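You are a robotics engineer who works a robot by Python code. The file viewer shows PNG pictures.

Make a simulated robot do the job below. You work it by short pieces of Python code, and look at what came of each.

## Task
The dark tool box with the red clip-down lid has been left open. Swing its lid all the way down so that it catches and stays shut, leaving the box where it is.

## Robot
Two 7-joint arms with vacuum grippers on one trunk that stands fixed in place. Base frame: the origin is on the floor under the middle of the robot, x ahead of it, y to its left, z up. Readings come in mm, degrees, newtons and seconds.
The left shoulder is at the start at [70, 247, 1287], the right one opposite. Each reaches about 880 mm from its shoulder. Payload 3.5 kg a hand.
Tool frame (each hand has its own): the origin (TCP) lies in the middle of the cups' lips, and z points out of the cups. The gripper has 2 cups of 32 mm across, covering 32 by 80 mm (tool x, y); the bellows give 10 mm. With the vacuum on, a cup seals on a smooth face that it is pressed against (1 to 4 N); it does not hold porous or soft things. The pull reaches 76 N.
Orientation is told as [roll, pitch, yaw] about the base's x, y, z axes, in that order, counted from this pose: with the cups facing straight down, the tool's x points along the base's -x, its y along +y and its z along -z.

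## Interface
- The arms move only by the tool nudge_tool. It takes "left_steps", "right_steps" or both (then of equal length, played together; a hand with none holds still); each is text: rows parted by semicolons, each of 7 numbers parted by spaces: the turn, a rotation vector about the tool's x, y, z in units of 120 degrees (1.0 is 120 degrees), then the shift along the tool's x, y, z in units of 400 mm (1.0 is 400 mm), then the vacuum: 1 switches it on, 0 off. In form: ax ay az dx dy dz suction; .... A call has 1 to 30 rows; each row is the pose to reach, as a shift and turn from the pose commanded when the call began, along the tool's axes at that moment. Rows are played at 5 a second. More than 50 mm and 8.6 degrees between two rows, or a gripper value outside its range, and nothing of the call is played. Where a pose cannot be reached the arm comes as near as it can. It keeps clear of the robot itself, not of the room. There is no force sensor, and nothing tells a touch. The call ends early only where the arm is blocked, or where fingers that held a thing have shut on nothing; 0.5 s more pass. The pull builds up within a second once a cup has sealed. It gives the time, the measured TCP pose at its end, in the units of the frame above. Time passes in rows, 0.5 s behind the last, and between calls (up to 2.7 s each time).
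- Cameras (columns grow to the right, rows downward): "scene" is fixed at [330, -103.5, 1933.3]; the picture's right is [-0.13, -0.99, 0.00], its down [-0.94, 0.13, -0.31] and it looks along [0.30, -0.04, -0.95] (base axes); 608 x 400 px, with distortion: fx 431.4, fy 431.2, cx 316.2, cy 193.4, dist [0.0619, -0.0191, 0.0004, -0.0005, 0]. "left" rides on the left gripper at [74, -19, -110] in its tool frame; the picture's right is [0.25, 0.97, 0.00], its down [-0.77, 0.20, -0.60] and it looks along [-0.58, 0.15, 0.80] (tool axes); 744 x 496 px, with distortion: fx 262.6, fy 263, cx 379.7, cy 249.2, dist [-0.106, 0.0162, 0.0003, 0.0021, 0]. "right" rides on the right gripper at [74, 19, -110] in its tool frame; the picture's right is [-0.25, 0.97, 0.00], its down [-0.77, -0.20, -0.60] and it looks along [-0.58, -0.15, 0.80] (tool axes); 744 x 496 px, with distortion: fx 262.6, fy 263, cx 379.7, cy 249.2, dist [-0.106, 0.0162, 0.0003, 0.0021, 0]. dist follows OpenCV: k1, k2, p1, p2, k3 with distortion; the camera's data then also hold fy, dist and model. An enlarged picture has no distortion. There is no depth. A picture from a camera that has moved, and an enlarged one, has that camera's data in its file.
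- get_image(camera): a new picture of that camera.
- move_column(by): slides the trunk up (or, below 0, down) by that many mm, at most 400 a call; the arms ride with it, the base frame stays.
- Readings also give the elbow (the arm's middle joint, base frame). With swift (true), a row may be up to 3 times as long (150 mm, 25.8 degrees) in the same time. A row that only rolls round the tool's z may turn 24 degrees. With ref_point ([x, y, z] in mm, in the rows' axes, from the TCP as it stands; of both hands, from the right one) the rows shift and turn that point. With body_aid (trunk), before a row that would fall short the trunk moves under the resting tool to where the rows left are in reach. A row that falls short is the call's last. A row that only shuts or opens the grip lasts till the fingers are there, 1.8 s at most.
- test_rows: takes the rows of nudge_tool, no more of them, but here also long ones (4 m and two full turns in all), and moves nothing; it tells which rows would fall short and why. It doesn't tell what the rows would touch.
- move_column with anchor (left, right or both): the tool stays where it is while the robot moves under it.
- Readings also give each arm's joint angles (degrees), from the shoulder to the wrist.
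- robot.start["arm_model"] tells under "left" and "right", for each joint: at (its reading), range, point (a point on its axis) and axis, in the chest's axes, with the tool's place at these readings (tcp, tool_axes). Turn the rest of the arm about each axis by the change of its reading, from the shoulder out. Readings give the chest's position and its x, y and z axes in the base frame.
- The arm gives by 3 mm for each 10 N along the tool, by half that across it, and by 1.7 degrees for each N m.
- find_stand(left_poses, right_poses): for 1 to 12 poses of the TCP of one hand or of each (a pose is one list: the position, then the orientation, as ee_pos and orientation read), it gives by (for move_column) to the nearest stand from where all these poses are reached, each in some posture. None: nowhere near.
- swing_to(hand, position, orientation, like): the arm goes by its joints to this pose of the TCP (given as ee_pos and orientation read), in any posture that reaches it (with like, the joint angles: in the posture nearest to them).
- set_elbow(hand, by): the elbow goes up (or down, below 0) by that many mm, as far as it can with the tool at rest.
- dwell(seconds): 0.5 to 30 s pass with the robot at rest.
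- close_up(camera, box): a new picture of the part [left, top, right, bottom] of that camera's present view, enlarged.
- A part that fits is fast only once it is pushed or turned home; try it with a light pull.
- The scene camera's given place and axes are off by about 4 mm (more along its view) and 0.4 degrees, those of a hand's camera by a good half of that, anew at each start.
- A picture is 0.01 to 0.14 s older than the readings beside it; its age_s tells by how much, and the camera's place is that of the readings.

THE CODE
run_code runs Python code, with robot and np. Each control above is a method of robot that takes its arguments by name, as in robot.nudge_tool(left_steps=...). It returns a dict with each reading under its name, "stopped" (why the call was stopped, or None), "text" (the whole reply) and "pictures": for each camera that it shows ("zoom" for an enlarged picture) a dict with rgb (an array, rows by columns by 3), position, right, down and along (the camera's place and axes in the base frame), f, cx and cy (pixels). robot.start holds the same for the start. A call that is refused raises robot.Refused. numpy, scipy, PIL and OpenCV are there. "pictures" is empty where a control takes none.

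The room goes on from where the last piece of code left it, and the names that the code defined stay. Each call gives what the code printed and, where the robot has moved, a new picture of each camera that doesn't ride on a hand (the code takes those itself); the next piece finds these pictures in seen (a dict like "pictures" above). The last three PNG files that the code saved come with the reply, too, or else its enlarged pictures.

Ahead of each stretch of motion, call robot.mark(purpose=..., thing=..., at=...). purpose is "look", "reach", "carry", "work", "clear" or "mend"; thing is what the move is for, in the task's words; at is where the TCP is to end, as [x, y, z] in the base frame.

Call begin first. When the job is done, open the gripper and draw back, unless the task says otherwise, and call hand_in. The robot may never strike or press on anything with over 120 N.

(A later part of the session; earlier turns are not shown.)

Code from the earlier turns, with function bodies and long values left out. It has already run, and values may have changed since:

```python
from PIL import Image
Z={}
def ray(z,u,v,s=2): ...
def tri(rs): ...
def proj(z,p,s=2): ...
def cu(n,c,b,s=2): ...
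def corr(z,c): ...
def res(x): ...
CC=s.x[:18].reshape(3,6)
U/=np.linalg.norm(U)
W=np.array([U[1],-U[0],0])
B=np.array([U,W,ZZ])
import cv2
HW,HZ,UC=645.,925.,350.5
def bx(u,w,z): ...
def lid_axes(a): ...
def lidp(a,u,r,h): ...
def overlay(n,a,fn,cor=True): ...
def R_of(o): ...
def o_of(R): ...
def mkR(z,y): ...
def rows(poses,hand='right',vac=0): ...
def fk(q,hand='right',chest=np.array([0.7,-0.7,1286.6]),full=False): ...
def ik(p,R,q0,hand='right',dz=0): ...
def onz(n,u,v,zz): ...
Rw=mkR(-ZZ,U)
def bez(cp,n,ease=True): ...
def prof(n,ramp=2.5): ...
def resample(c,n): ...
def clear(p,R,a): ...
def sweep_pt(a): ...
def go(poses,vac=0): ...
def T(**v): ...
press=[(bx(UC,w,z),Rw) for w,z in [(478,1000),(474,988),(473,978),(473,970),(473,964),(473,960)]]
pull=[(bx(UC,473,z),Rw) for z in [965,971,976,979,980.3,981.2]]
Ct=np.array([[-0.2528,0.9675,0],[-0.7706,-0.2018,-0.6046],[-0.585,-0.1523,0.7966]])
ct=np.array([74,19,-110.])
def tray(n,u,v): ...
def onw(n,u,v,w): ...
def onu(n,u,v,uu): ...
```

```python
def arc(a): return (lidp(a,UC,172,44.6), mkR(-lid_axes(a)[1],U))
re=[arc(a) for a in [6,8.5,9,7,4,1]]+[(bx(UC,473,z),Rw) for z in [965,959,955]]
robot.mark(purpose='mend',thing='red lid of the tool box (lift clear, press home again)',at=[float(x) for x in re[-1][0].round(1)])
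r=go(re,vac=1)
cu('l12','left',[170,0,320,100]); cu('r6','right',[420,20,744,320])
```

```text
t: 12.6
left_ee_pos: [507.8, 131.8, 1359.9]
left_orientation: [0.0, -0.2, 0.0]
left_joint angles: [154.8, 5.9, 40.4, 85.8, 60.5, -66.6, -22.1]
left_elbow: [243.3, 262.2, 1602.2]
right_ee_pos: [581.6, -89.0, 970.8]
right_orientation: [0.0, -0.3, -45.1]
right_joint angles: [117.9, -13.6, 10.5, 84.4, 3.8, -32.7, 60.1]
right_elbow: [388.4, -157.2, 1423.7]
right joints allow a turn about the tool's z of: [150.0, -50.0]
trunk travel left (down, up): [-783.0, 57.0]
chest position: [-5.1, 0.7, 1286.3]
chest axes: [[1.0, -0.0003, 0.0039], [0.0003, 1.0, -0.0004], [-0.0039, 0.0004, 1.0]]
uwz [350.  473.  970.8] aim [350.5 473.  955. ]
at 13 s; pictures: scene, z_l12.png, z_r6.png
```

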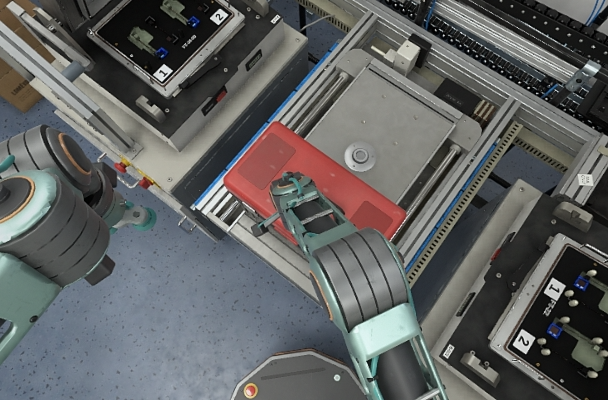

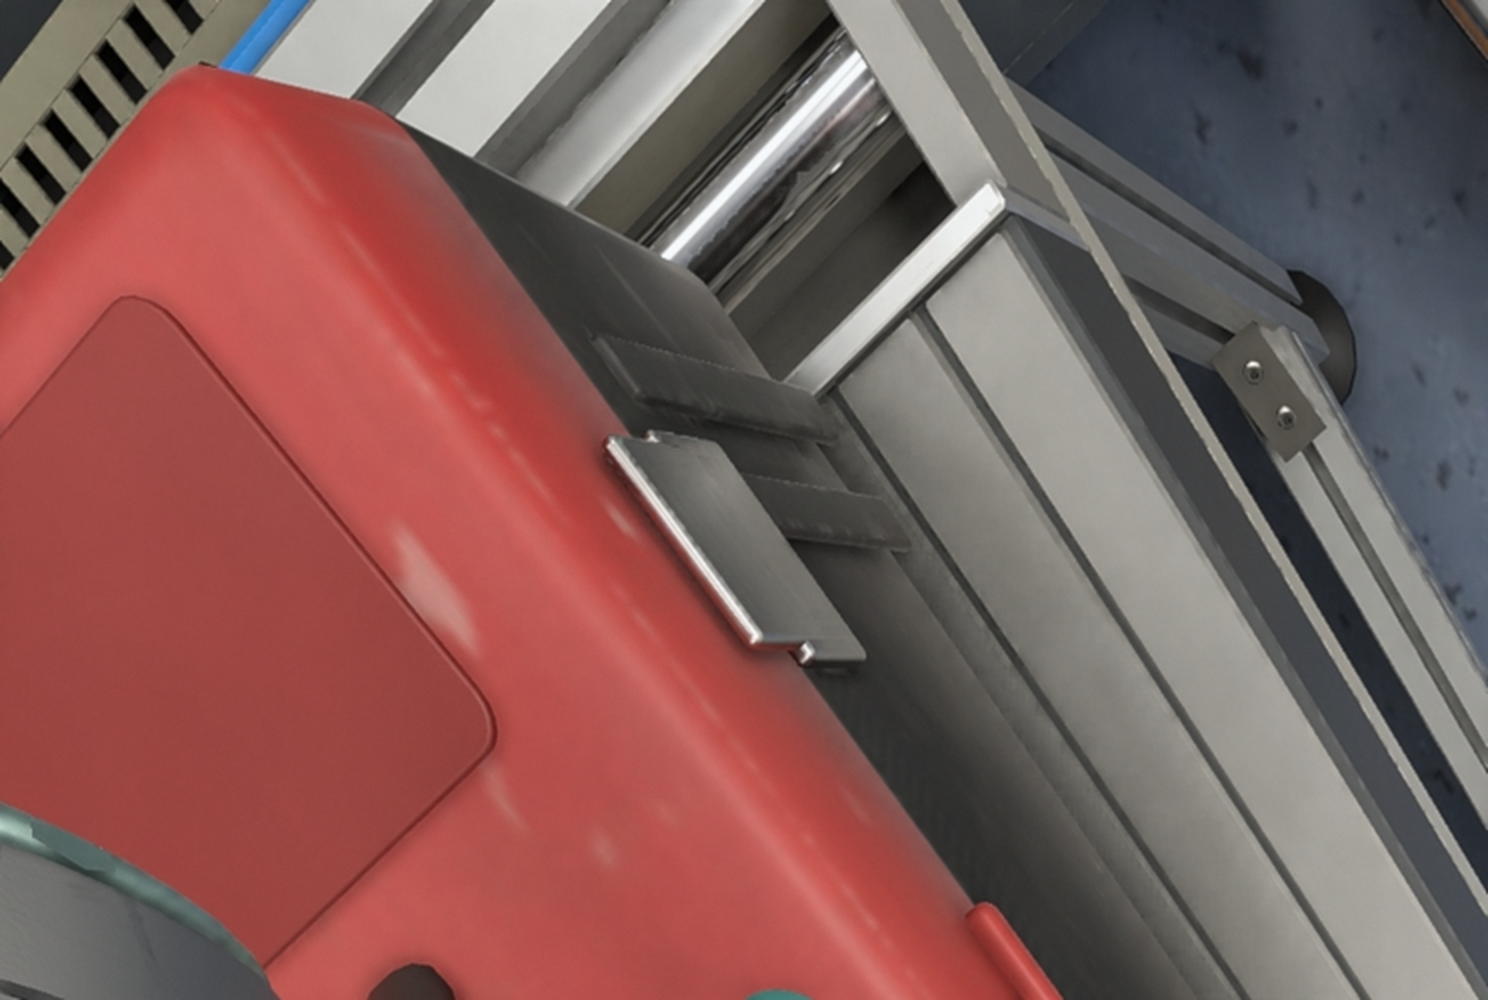

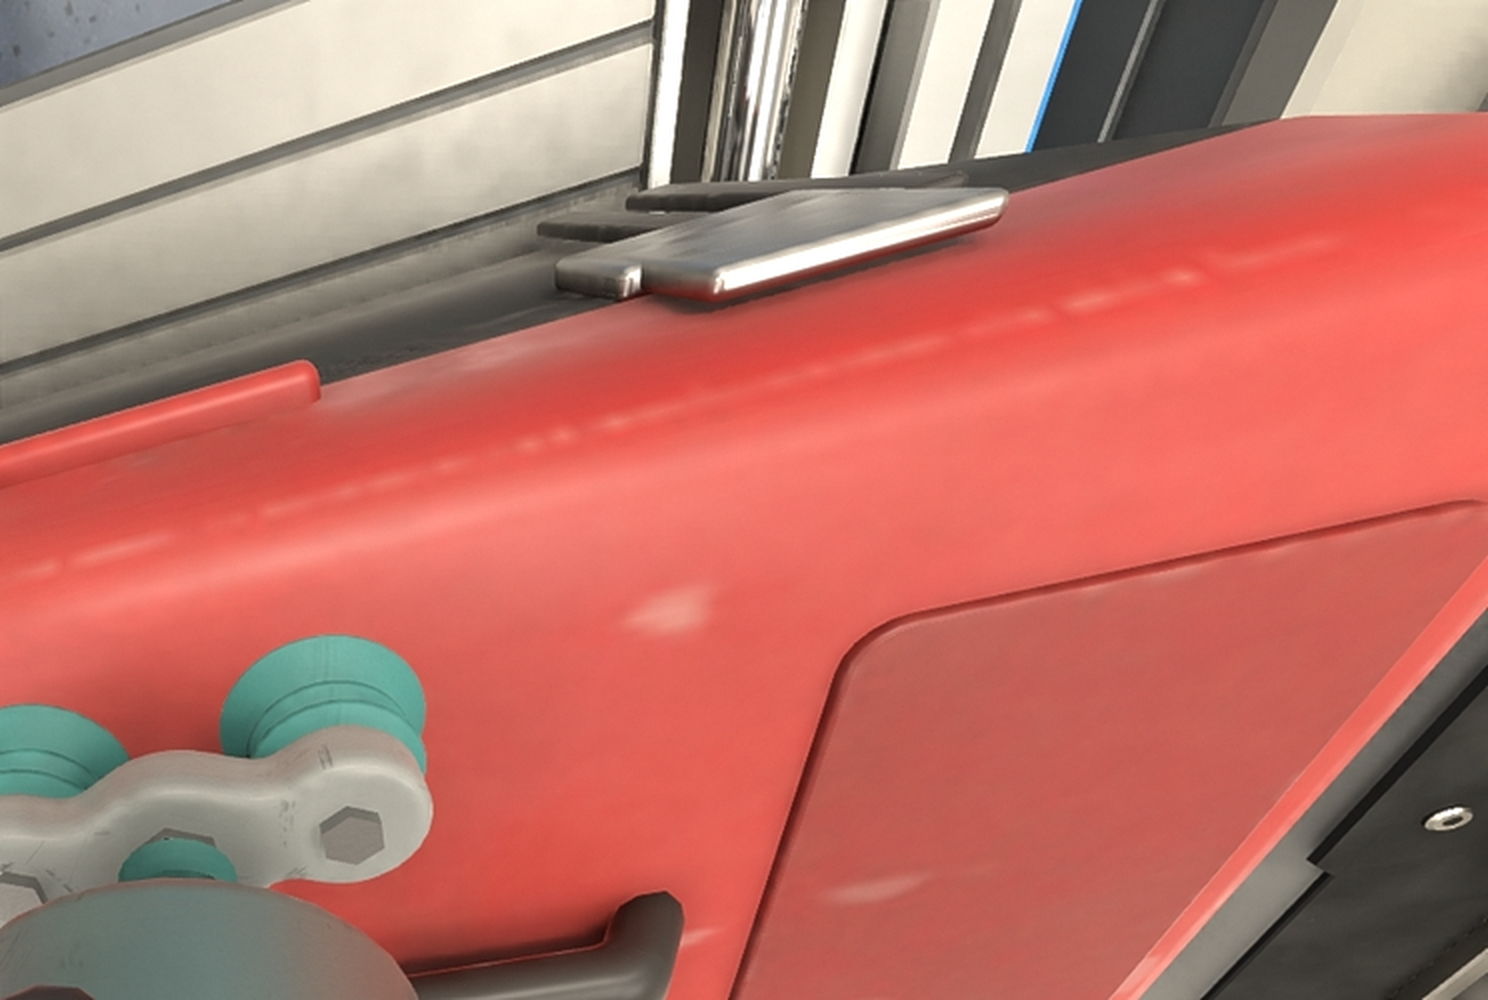

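```python
pull=[(bx(UC,473,z),Rw) for z in [962,968,971,972.6]]
robot.mark(purpose='work',thing='red lid of the tool box (light pull to check the catch)',at=[float(x) for x in pull[-1][0].round(1)])
r=go(pull,vac=1)
cu('l13','left',[170,0,320,100]); cu('r7','right',[420,20,744,320])
ims=[cv2.resize(Z[n]['rgb'][190:350,270:450],None,fx=2,fy=2,interpolation=cv2.INTER_CUBIC) for n in ['l6','l10','l12','l13']]
Image.fromarray(np.hstack(ims)).save('cmp.png')
```

```text
t: 13.7
left_ee_pos: [512.9, 131.8, 1358.5]
left_orientation: [0.0, 0.0, -0.1]
left_joint angles: [155.0, 5.7, 40.2, 85.5, 60.5, -66.9, -22.3]
left_elbow: [241.4, 261.4, 1597.9]
right_ee_pos: [581.3, -90.3, 970.9]
right_orientation: [0.0, 0.0, -45.3]
right_joint angles: [118.8, -13.4, 10.9, 85.6, 3.7, -32.4, 60.1]
right_elbow: [387.0, -156.3, 1426.2]
right joints allow a turn about the tool's z of: [150.0, -50.0]
trunk travel left (down, up): [-783.0, 57.0]
chest position: [0.6, 0.1, 1285.9]
chest axes: [[1.0, 0.0002, -0.0006], [-0.0002, 1.0, 0.0001], [0.0006, -0.0001, 1.0]]
uwz [348.8 473.7 970.9] aim [350.5 473.  972.6]
at 14 s; pictures: scene, z_l13.png, z_r7.png, cmp.png
```

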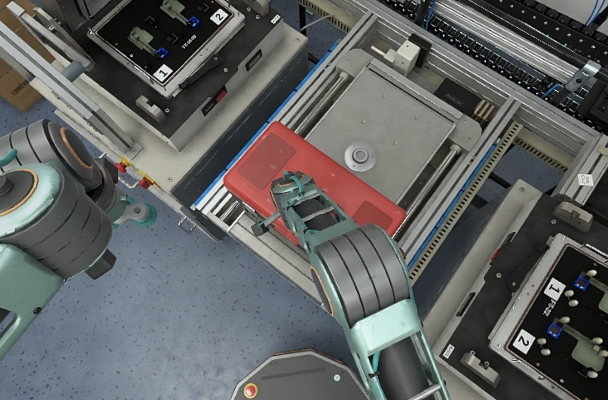

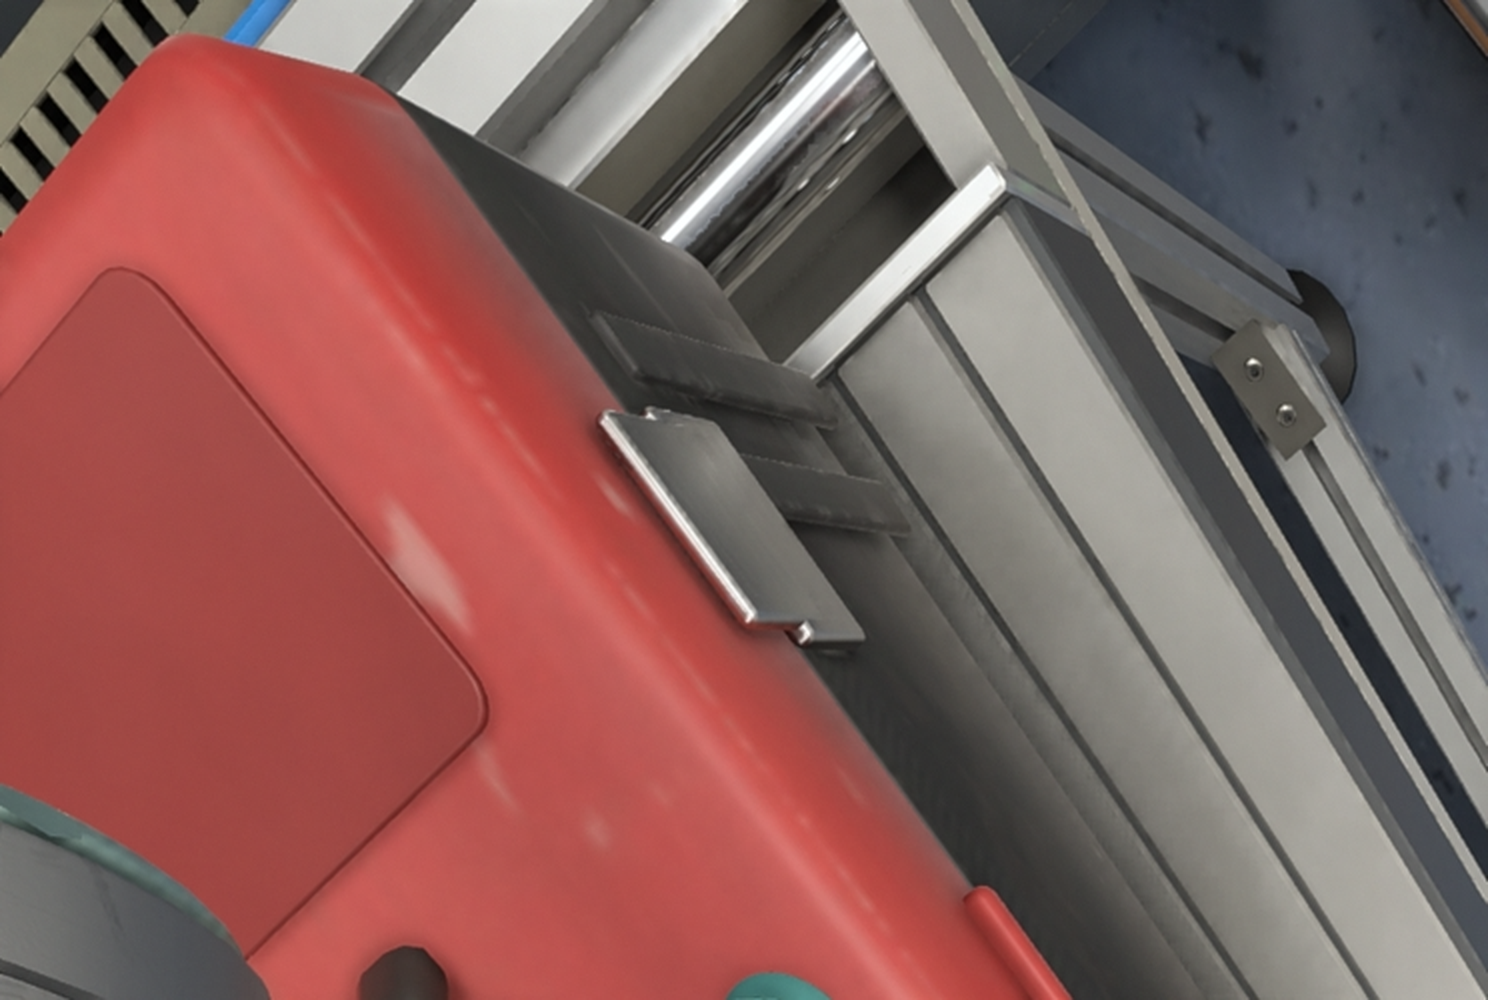

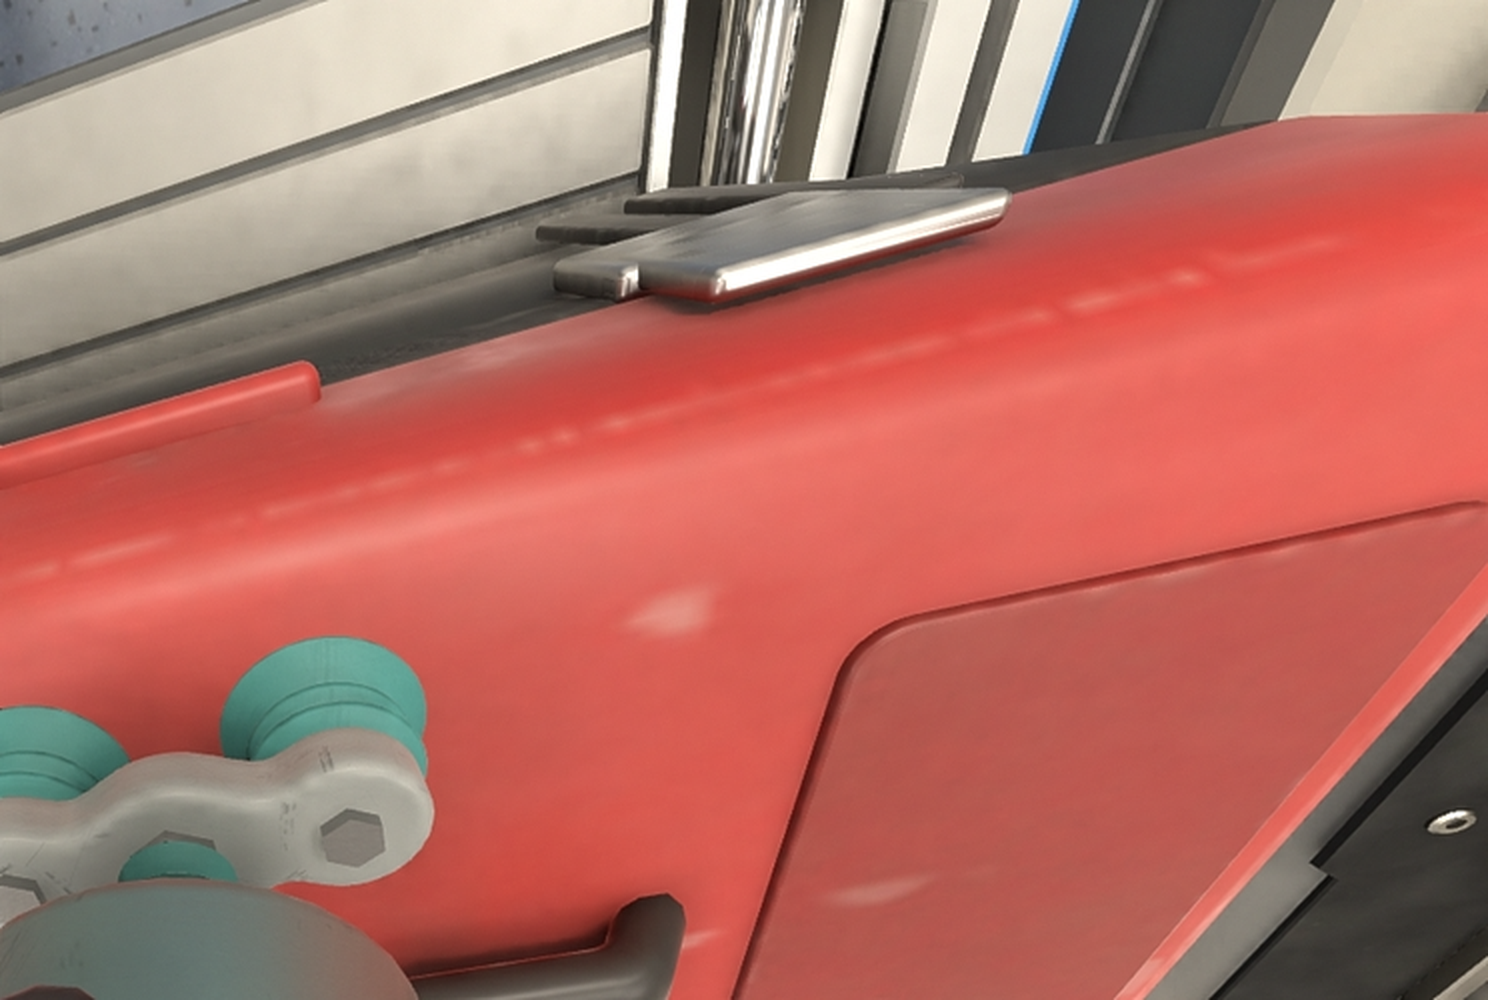

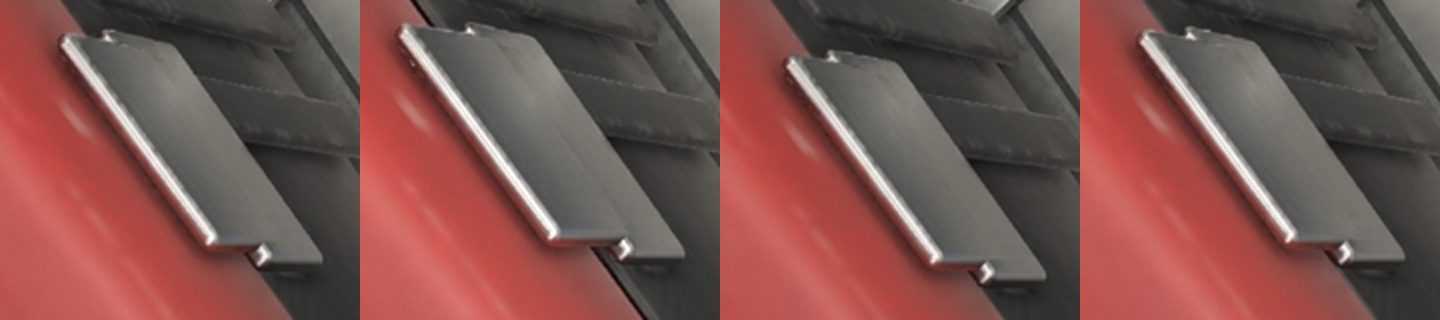

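```python
end=bx(230,470,1150)
robot.mark(purpose='clear',thing='red lid of the tool box',at=[float(x) for x in end.round(1)])
ps,_=bez([bx(UC,473,980),bx(UC,473,1090),end],7)
out=[(bx(UC,473,z),Rw) for z in [969,968,968.5,969.5,972,980]]+[(p,Rw) for p in ps]
r=go(out,vac=0)
cu('l14','left',[170,0,320,100]); cu('l15','left',[0,0,400,300]); cu('s9','scene',[205,45,465,300])
ims=[cv2.resize(Z[n]['rgb'][190:350,270:450],None,fx=2,fy=2,interpolation=cv2.INTER_CUBIC) for n in ['l6','l10','l12','l14']]
Image.fromarray(np.hstack(ims)).save('cmp.png')
```

```text
t: 16.8
left_ee_pos: [512.6, 132.0, 1358.1]
left_orientation: [0.0, 0.1, -0.1]
left_joint angles: [154.8, 5.8, 40.4, 85.7, 60.4, -66.6, -22.1]
left_elbow: [246.1, 262.1, 1597.1]
right_ee_pos: [494.9, -172.9, 1151.1]
right_orientation: [0.1, 0.0, -45.3]
right_joint angles: [151.3, -4.5, 9.1, 113.0, 0.5, -38.0, 55.0]
right_elbow: [266.4, -211.7, 1586.4]
right joints allow a turn about the tool's z of: [130.0, -110.0]
trunk travel left (down, up): [-783.0, 57.0]
chest position: [0.7, -0.4, 1287.6]
chest axes: [[1.0, 0.0, -0.0003], [0.0, 1.0, 0.0], [0.0003, 0.0, 1.0]]
uwz [ 229.3  471.4 1151.1] aim [ 230.  470. 1150.]
at 17 s; pictures: scene, z_l15.png, z_s9.png, cmp.png
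```

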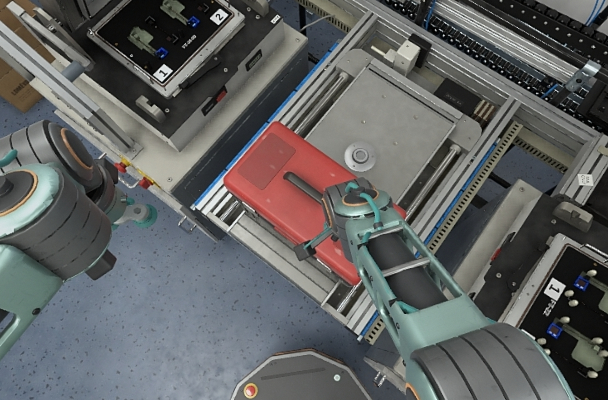

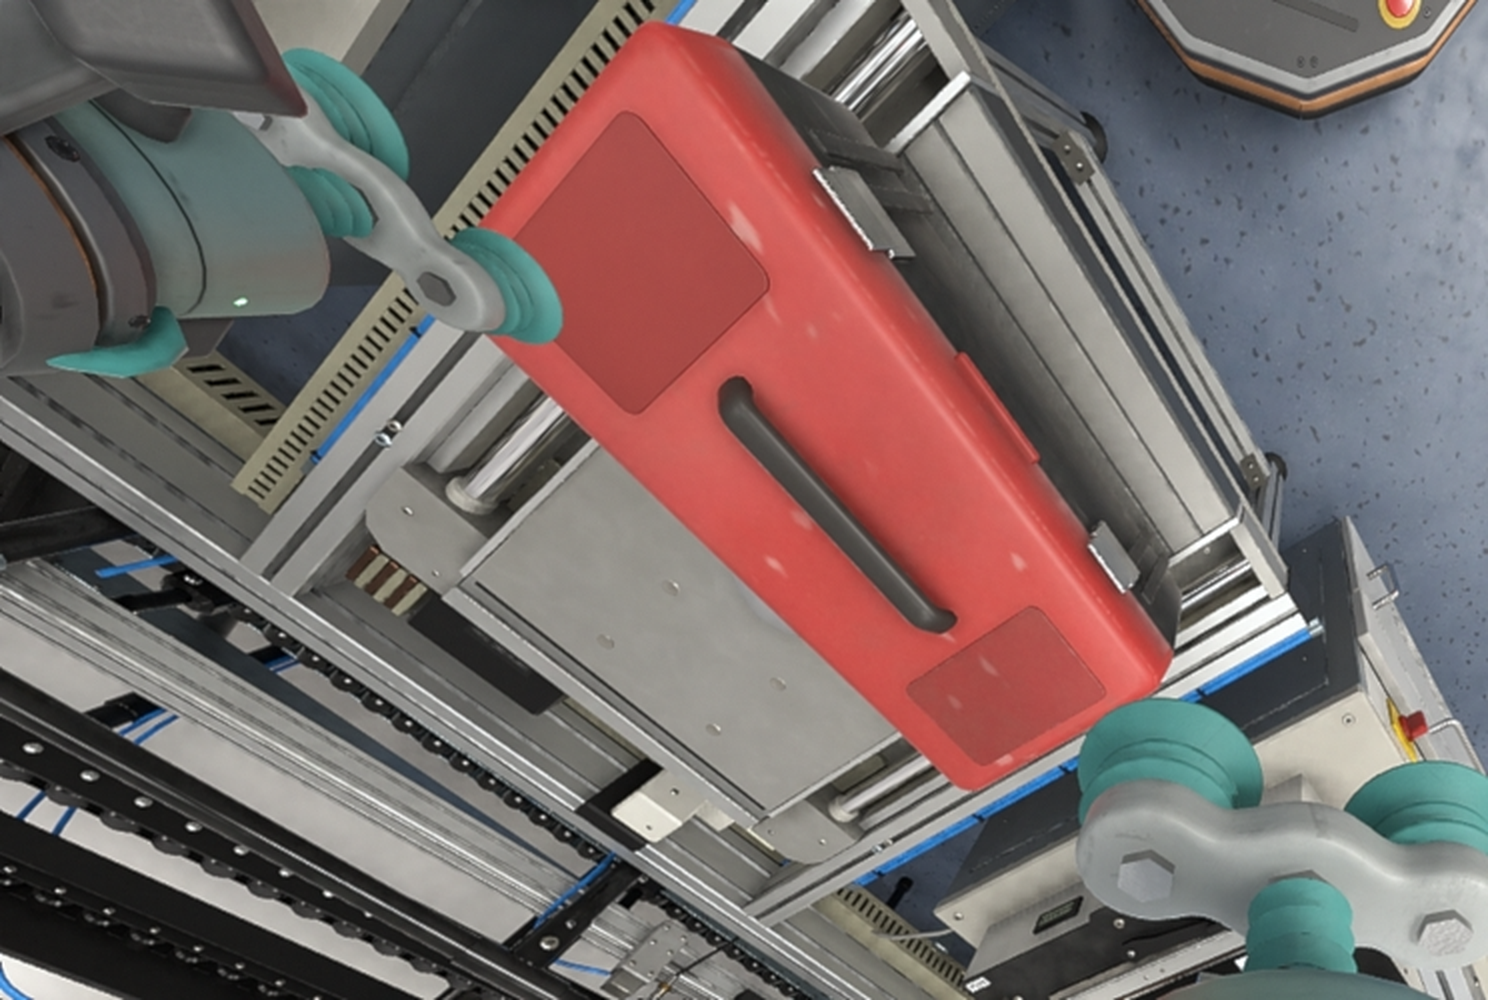

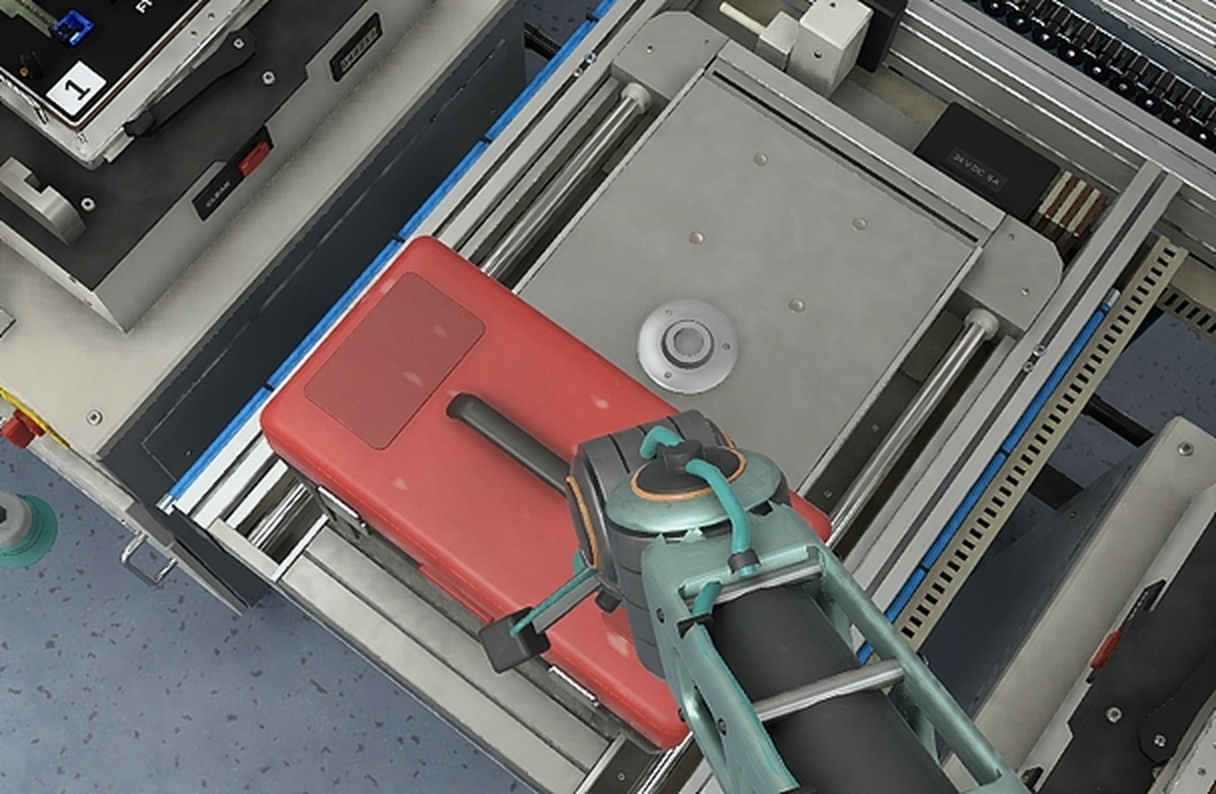

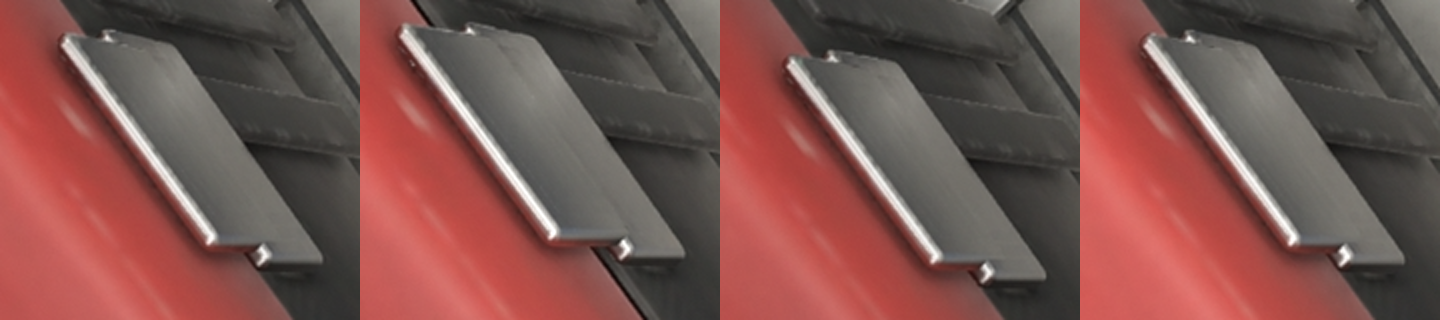

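Request:
hand_in()

```text
Handed in.
```

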